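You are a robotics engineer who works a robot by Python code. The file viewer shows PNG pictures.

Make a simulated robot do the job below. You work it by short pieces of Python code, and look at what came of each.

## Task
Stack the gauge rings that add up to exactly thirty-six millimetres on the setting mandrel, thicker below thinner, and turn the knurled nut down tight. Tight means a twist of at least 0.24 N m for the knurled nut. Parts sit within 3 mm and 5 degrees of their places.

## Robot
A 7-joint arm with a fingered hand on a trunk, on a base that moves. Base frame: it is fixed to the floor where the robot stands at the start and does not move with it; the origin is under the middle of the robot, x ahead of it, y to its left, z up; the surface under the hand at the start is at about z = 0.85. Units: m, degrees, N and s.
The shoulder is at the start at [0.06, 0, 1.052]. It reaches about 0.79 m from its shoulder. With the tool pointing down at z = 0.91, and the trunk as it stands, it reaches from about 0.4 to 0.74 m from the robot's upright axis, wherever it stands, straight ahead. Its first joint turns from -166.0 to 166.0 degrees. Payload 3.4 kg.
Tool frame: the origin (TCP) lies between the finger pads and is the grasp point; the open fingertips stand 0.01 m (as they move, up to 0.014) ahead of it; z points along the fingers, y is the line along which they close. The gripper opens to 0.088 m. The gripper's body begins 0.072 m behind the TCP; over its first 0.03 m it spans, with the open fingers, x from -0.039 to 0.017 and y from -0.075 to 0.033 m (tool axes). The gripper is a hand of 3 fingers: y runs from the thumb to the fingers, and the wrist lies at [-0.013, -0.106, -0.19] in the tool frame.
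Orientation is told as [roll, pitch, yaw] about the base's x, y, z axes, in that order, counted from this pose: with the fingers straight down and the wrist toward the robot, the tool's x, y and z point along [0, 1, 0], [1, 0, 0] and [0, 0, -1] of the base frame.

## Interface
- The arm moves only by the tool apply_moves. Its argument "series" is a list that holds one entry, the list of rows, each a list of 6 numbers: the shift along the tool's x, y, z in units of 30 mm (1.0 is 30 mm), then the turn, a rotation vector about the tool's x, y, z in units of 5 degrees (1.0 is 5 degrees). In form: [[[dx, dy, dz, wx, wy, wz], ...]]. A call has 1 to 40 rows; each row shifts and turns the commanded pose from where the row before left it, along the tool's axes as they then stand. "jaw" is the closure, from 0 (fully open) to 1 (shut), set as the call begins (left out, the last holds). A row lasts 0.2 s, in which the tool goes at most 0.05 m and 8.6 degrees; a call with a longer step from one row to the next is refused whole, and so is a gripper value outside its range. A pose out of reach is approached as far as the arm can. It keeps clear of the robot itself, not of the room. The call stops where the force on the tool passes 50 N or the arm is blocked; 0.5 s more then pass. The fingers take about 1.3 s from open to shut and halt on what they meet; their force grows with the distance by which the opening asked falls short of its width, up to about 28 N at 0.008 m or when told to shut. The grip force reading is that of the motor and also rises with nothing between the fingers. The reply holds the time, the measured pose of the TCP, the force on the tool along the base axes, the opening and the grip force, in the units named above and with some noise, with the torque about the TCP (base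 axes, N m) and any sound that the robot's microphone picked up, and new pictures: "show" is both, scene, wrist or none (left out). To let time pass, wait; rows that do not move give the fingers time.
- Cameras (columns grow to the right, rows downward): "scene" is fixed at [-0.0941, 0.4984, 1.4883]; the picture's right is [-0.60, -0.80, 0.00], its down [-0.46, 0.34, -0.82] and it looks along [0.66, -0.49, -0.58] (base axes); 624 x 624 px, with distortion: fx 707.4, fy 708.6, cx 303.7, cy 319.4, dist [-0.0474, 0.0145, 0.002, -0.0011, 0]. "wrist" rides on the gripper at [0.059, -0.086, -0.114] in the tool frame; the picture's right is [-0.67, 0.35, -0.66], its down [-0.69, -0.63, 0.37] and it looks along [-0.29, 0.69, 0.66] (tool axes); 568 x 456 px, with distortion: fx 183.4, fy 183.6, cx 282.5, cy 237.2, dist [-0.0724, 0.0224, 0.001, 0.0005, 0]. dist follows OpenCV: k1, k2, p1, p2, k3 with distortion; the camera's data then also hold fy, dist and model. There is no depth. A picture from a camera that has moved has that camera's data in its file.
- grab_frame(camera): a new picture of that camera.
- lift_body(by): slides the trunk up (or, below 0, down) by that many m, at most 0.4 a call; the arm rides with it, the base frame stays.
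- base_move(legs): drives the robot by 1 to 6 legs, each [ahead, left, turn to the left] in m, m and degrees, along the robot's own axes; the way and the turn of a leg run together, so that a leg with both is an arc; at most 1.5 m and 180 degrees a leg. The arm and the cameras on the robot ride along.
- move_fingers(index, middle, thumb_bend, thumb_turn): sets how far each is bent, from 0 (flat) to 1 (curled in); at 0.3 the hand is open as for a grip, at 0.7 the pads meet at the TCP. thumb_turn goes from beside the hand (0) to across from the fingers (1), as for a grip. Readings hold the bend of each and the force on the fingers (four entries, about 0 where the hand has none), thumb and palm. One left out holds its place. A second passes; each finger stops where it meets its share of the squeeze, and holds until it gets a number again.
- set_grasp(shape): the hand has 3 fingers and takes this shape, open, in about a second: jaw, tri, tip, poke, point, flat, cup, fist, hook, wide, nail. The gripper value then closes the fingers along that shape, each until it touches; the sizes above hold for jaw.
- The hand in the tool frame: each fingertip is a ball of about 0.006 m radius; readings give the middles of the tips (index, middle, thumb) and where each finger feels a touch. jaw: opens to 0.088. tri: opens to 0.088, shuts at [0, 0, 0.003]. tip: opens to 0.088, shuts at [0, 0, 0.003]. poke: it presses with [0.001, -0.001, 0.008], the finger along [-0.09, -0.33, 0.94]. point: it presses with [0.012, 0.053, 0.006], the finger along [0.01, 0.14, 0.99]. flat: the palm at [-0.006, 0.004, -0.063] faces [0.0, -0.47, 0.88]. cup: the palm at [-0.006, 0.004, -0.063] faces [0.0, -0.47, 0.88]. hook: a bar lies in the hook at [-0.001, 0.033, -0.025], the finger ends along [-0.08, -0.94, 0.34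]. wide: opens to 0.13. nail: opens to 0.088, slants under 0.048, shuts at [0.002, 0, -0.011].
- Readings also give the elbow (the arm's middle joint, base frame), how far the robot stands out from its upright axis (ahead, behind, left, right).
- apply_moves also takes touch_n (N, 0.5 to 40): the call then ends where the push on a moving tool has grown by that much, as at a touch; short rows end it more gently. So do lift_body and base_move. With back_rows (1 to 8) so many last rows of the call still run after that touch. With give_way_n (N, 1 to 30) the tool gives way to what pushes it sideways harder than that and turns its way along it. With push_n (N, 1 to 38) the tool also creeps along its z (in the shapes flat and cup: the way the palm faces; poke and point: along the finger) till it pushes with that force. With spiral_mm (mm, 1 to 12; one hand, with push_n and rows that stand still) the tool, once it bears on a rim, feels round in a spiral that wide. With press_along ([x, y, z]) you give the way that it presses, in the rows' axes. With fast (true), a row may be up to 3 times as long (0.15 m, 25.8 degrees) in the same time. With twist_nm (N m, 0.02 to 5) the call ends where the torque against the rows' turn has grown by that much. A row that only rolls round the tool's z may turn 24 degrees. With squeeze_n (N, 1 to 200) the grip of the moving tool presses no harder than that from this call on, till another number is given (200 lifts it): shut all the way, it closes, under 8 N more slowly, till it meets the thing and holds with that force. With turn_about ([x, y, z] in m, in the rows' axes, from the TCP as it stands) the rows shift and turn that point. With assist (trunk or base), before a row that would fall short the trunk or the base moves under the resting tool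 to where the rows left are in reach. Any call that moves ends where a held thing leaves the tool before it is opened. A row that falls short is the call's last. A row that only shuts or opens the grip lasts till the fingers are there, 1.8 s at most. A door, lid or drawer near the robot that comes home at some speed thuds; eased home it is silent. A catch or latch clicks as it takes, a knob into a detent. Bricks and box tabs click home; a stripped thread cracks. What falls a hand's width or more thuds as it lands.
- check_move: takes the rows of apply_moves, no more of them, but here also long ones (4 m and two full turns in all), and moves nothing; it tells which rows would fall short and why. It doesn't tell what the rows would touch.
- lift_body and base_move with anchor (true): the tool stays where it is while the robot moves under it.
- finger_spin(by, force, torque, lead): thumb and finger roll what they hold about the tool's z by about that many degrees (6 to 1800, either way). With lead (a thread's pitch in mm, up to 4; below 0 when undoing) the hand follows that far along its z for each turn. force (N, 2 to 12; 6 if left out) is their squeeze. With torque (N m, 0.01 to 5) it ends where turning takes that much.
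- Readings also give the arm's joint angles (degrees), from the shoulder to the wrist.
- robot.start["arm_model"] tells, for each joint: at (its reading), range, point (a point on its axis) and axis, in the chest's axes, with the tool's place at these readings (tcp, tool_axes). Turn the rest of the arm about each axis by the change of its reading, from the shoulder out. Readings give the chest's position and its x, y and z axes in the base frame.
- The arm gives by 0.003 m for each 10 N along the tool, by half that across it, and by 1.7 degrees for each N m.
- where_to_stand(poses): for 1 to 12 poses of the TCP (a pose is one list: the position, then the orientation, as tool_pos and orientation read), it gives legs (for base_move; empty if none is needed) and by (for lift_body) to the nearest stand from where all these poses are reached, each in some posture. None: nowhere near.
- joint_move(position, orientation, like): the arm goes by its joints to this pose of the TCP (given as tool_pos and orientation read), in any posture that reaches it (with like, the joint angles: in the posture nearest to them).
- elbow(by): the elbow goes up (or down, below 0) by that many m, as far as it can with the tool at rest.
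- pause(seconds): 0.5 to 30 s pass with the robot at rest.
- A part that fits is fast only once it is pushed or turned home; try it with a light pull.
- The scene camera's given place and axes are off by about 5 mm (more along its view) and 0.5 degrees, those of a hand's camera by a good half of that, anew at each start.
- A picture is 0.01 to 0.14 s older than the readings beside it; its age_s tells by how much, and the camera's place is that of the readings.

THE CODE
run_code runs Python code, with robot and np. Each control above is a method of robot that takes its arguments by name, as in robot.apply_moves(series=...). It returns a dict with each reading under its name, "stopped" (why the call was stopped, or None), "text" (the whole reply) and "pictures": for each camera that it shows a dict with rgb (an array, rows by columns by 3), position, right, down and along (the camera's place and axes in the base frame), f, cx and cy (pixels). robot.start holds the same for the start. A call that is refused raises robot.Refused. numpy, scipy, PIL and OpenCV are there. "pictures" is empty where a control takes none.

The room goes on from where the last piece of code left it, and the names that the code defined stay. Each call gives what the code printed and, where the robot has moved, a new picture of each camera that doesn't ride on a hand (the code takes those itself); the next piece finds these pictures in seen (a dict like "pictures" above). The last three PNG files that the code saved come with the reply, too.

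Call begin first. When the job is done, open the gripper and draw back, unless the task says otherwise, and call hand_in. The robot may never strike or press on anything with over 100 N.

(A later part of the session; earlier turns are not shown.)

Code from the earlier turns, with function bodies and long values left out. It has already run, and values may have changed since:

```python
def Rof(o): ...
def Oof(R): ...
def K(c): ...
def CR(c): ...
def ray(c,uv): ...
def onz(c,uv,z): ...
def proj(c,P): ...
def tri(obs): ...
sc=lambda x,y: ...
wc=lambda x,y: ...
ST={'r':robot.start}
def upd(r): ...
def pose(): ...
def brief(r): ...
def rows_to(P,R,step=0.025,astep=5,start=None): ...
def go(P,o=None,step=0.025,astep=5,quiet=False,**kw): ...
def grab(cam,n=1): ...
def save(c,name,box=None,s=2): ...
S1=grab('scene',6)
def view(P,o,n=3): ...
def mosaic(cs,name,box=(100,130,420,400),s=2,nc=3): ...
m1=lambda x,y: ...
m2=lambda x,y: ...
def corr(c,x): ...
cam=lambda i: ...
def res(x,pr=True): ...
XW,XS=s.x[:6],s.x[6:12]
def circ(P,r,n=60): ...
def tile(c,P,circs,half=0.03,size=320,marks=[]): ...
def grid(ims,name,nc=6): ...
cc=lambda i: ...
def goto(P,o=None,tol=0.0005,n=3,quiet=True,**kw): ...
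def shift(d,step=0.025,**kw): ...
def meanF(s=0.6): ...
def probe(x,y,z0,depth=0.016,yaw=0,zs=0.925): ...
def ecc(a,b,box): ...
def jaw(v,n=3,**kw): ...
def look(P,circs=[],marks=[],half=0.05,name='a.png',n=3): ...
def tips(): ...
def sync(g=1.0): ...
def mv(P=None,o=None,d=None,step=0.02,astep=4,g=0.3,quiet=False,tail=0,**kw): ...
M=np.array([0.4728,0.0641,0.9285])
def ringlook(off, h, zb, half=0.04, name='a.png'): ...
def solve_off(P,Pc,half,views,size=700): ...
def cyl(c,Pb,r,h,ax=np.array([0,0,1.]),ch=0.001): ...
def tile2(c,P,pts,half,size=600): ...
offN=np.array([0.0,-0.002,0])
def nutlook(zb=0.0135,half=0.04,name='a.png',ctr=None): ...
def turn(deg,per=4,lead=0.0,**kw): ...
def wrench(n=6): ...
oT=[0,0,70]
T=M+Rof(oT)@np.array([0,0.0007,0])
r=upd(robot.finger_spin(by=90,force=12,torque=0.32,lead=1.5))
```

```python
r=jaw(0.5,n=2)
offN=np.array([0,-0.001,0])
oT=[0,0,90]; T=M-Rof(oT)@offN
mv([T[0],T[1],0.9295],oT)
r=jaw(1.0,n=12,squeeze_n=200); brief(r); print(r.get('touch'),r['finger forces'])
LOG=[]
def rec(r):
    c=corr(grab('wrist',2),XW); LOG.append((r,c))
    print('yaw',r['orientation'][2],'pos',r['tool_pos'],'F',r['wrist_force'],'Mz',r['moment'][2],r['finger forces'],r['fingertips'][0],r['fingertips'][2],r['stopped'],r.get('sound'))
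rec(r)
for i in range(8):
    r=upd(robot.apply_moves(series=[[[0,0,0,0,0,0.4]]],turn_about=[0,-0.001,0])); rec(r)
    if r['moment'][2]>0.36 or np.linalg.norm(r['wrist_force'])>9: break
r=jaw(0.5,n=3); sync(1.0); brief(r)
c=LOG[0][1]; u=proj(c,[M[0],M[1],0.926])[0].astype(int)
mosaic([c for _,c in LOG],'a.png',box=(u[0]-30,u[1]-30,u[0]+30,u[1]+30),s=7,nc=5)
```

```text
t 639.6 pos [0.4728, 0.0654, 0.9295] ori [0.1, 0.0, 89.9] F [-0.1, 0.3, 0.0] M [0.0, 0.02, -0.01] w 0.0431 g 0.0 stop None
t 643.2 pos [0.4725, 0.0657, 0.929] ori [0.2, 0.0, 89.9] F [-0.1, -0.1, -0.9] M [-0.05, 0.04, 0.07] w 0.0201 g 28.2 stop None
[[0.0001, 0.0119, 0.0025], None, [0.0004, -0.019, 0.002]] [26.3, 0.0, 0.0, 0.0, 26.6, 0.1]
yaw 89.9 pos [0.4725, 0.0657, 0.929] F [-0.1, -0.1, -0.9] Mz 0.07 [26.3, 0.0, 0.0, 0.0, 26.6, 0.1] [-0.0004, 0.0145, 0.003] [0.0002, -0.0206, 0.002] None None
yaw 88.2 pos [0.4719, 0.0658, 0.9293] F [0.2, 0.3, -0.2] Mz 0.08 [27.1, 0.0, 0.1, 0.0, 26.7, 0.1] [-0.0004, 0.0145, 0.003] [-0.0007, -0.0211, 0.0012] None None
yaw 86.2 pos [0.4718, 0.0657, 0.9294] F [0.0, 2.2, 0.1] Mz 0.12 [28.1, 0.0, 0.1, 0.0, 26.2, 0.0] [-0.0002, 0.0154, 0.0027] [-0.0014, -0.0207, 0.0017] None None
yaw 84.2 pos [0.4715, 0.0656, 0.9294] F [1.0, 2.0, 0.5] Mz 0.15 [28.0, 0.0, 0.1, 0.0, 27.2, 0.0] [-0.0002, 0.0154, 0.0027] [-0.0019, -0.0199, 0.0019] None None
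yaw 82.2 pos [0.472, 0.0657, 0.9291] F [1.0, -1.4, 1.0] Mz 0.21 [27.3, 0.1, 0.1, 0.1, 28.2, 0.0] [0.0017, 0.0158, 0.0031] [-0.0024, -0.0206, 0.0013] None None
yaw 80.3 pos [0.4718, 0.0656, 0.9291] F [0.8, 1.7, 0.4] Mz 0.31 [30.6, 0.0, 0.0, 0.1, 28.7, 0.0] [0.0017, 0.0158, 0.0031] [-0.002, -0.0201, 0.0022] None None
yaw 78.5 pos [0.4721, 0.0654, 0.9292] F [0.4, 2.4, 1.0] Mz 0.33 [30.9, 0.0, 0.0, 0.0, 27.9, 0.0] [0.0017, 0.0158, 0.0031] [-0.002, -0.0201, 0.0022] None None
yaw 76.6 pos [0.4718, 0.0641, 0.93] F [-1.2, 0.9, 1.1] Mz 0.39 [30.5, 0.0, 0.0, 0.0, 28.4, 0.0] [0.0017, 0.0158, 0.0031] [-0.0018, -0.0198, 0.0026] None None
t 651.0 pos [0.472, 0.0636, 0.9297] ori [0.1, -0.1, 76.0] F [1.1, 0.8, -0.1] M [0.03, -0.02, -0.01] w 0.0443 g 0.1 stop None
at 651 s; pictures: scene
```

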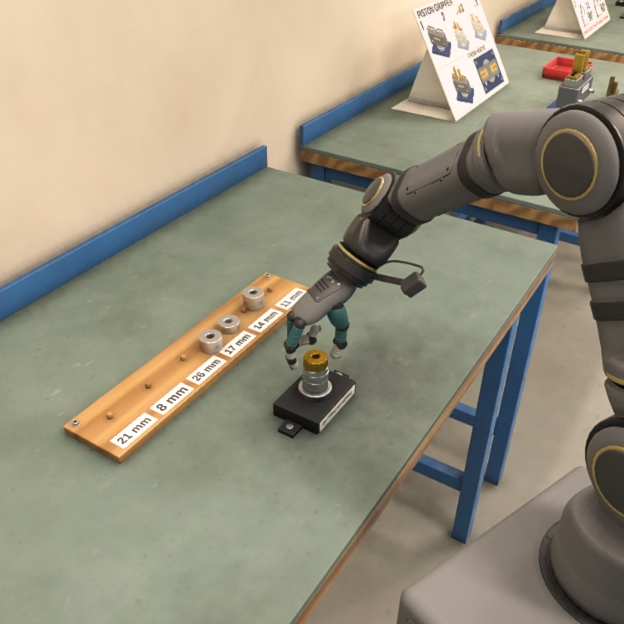

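```python
mv(d=[0,0,0.04],step=0.006)
upd(robot.set_grasp(shape='jaw')); jaw(0.0)
mv([0.44,0.10,0.985],[0,0,20])
w=corr(grab('wrist',4),XW)
mv([0.45,-0.08,1.10],[0,0,0])
s=corr(grab('scene',6),XS)
cs=[([M[0],M[1],z],0.0168,(0,255,0)) for z in (0.900,0.911,0.919)]+[([M[0],M[1],0.933],0.0148,(255,0,0))]
grid([tile(c,[M[0],M[1],0.91],k,0.04,500) for k in ([],cs) for c in (w,s)],'b.png',4)
mosaic([S1,s],'a.png',box=(50,250,370,550),s=2.8,nc=2)
brief(ST['r'])
```

```text
t 652.9 pos [0.4732, 0.0653, 0.9695] ori [0.1, -0.1, 76.0] F [-0.6, 0.3, 0.2] M [0.01, 0.0, 0.01] w 0.0443 g 0.0 stop None
t 658.0 pos [0.44, 0.0997, 0.9847] ori [0.1, -0.2, 20.0] F [0.1, 0.4, 0.5] M [0.02, 0.01, -0.01] w 0.083 g 0.0 stop None
t 660.9 pos [0.4519, -0.08, 1.0991] ori [-0.1, 0.0, -0.3] F [-0.1, -0.2, -0.3] M [0.0, -0.02, -0.03] w 0.083 g 0.0 stop None
t 660.9 pos [0.4519, -0.08, 1.0991] ori [-0.1, 0.0, -0.3] F [-0.1, -0.2, -0.3] M [0.0, -0.02, -0.03] w 0.083 g 0.0 stop None
at 661 s; pictures: scene, b.png, a.png
```

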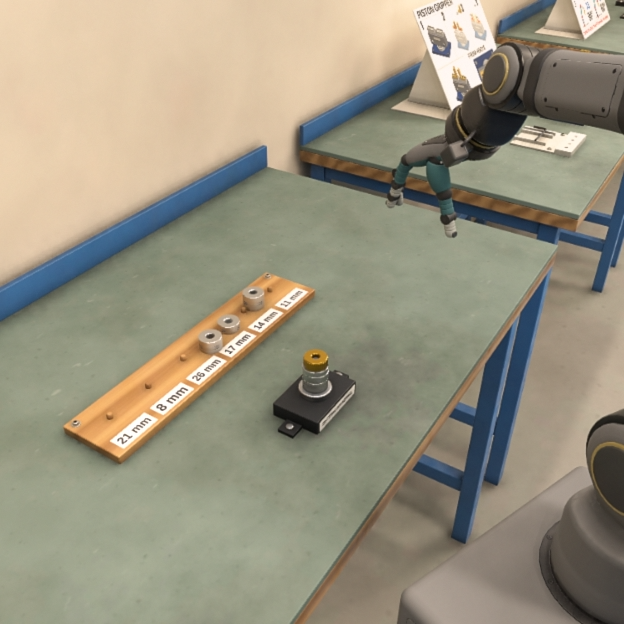

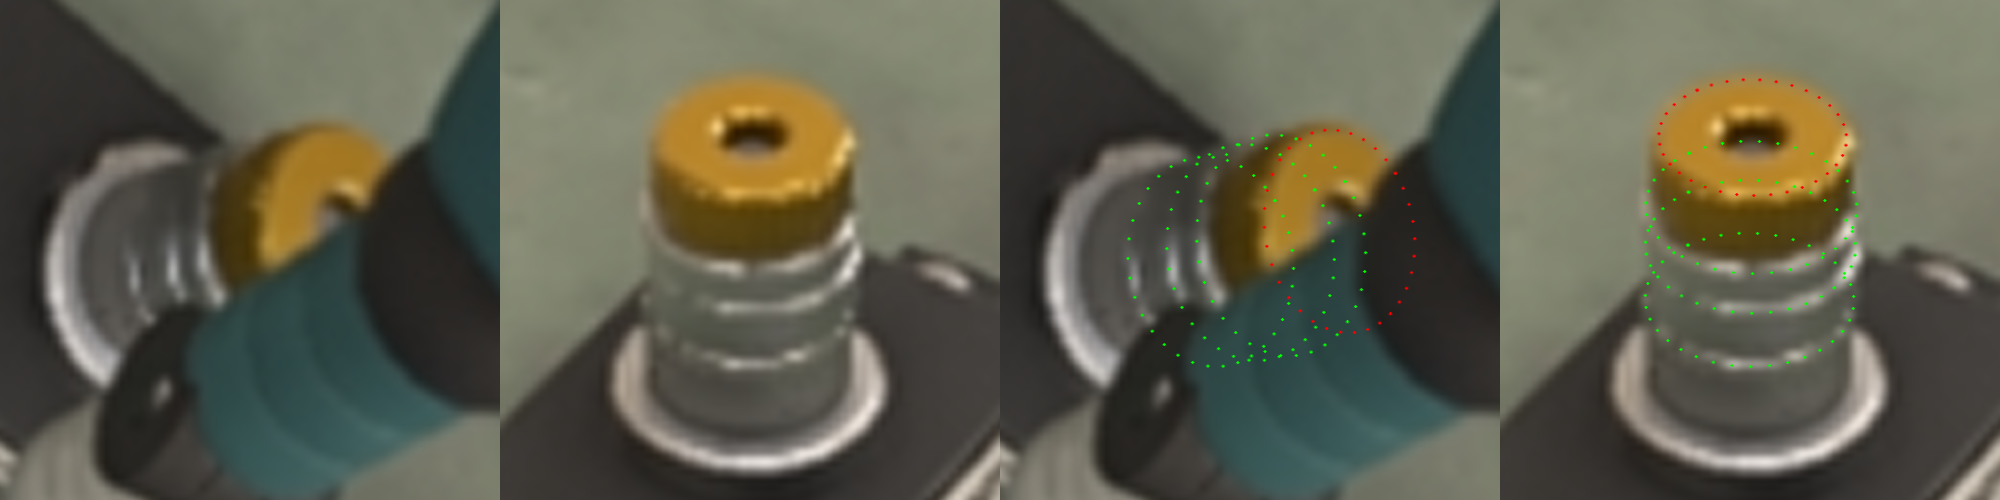

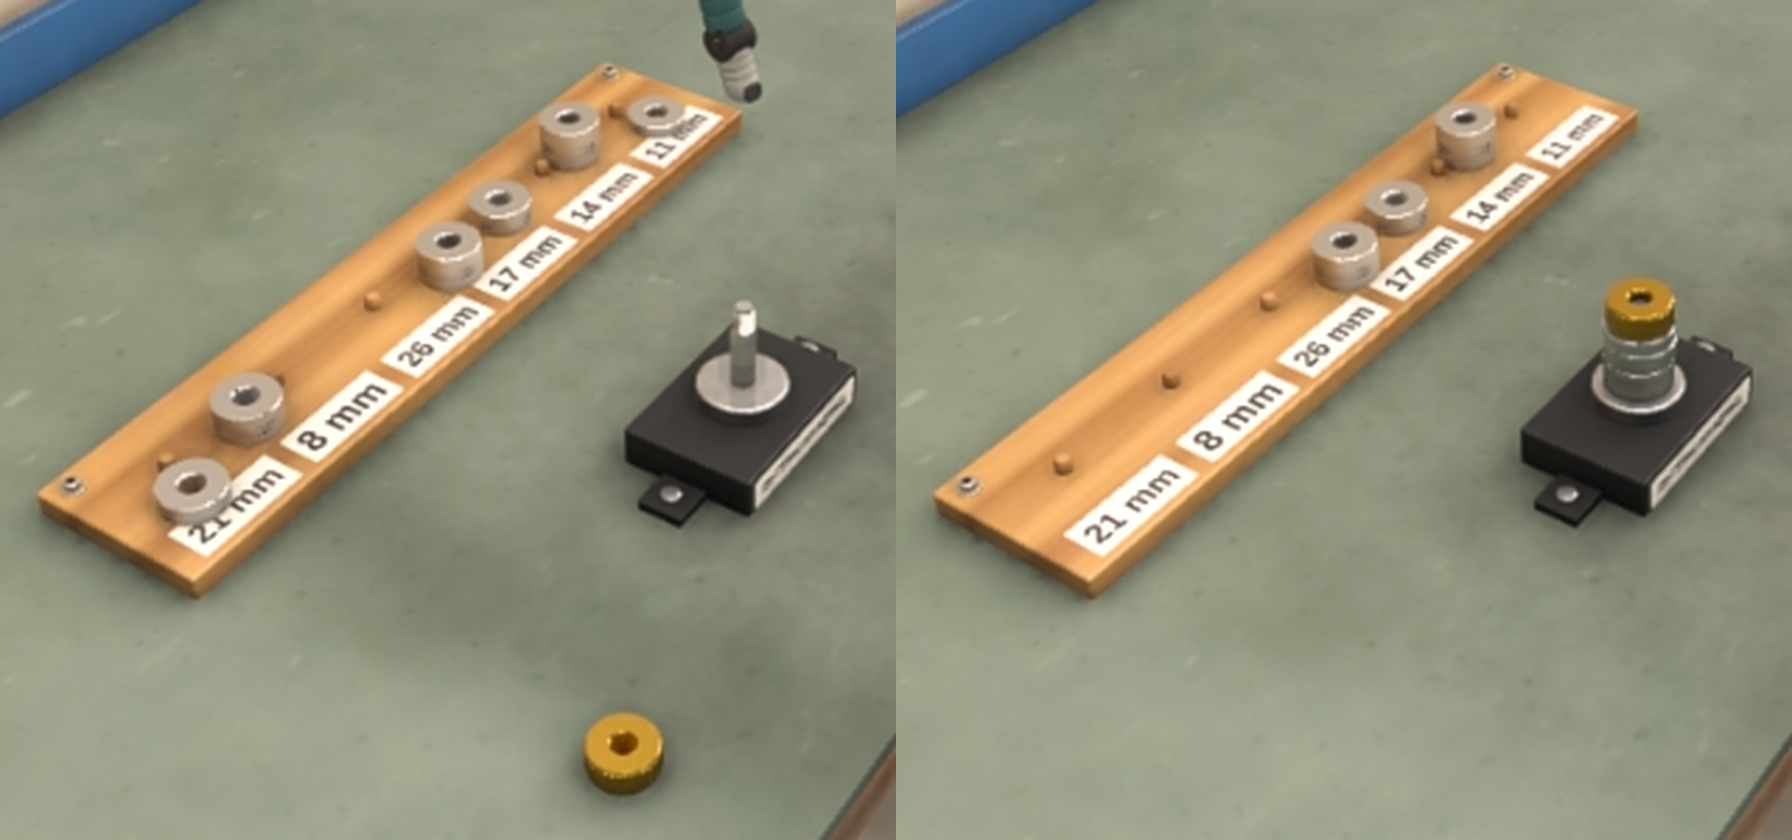

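Request:
hand_in()

```text
Handed in.
```

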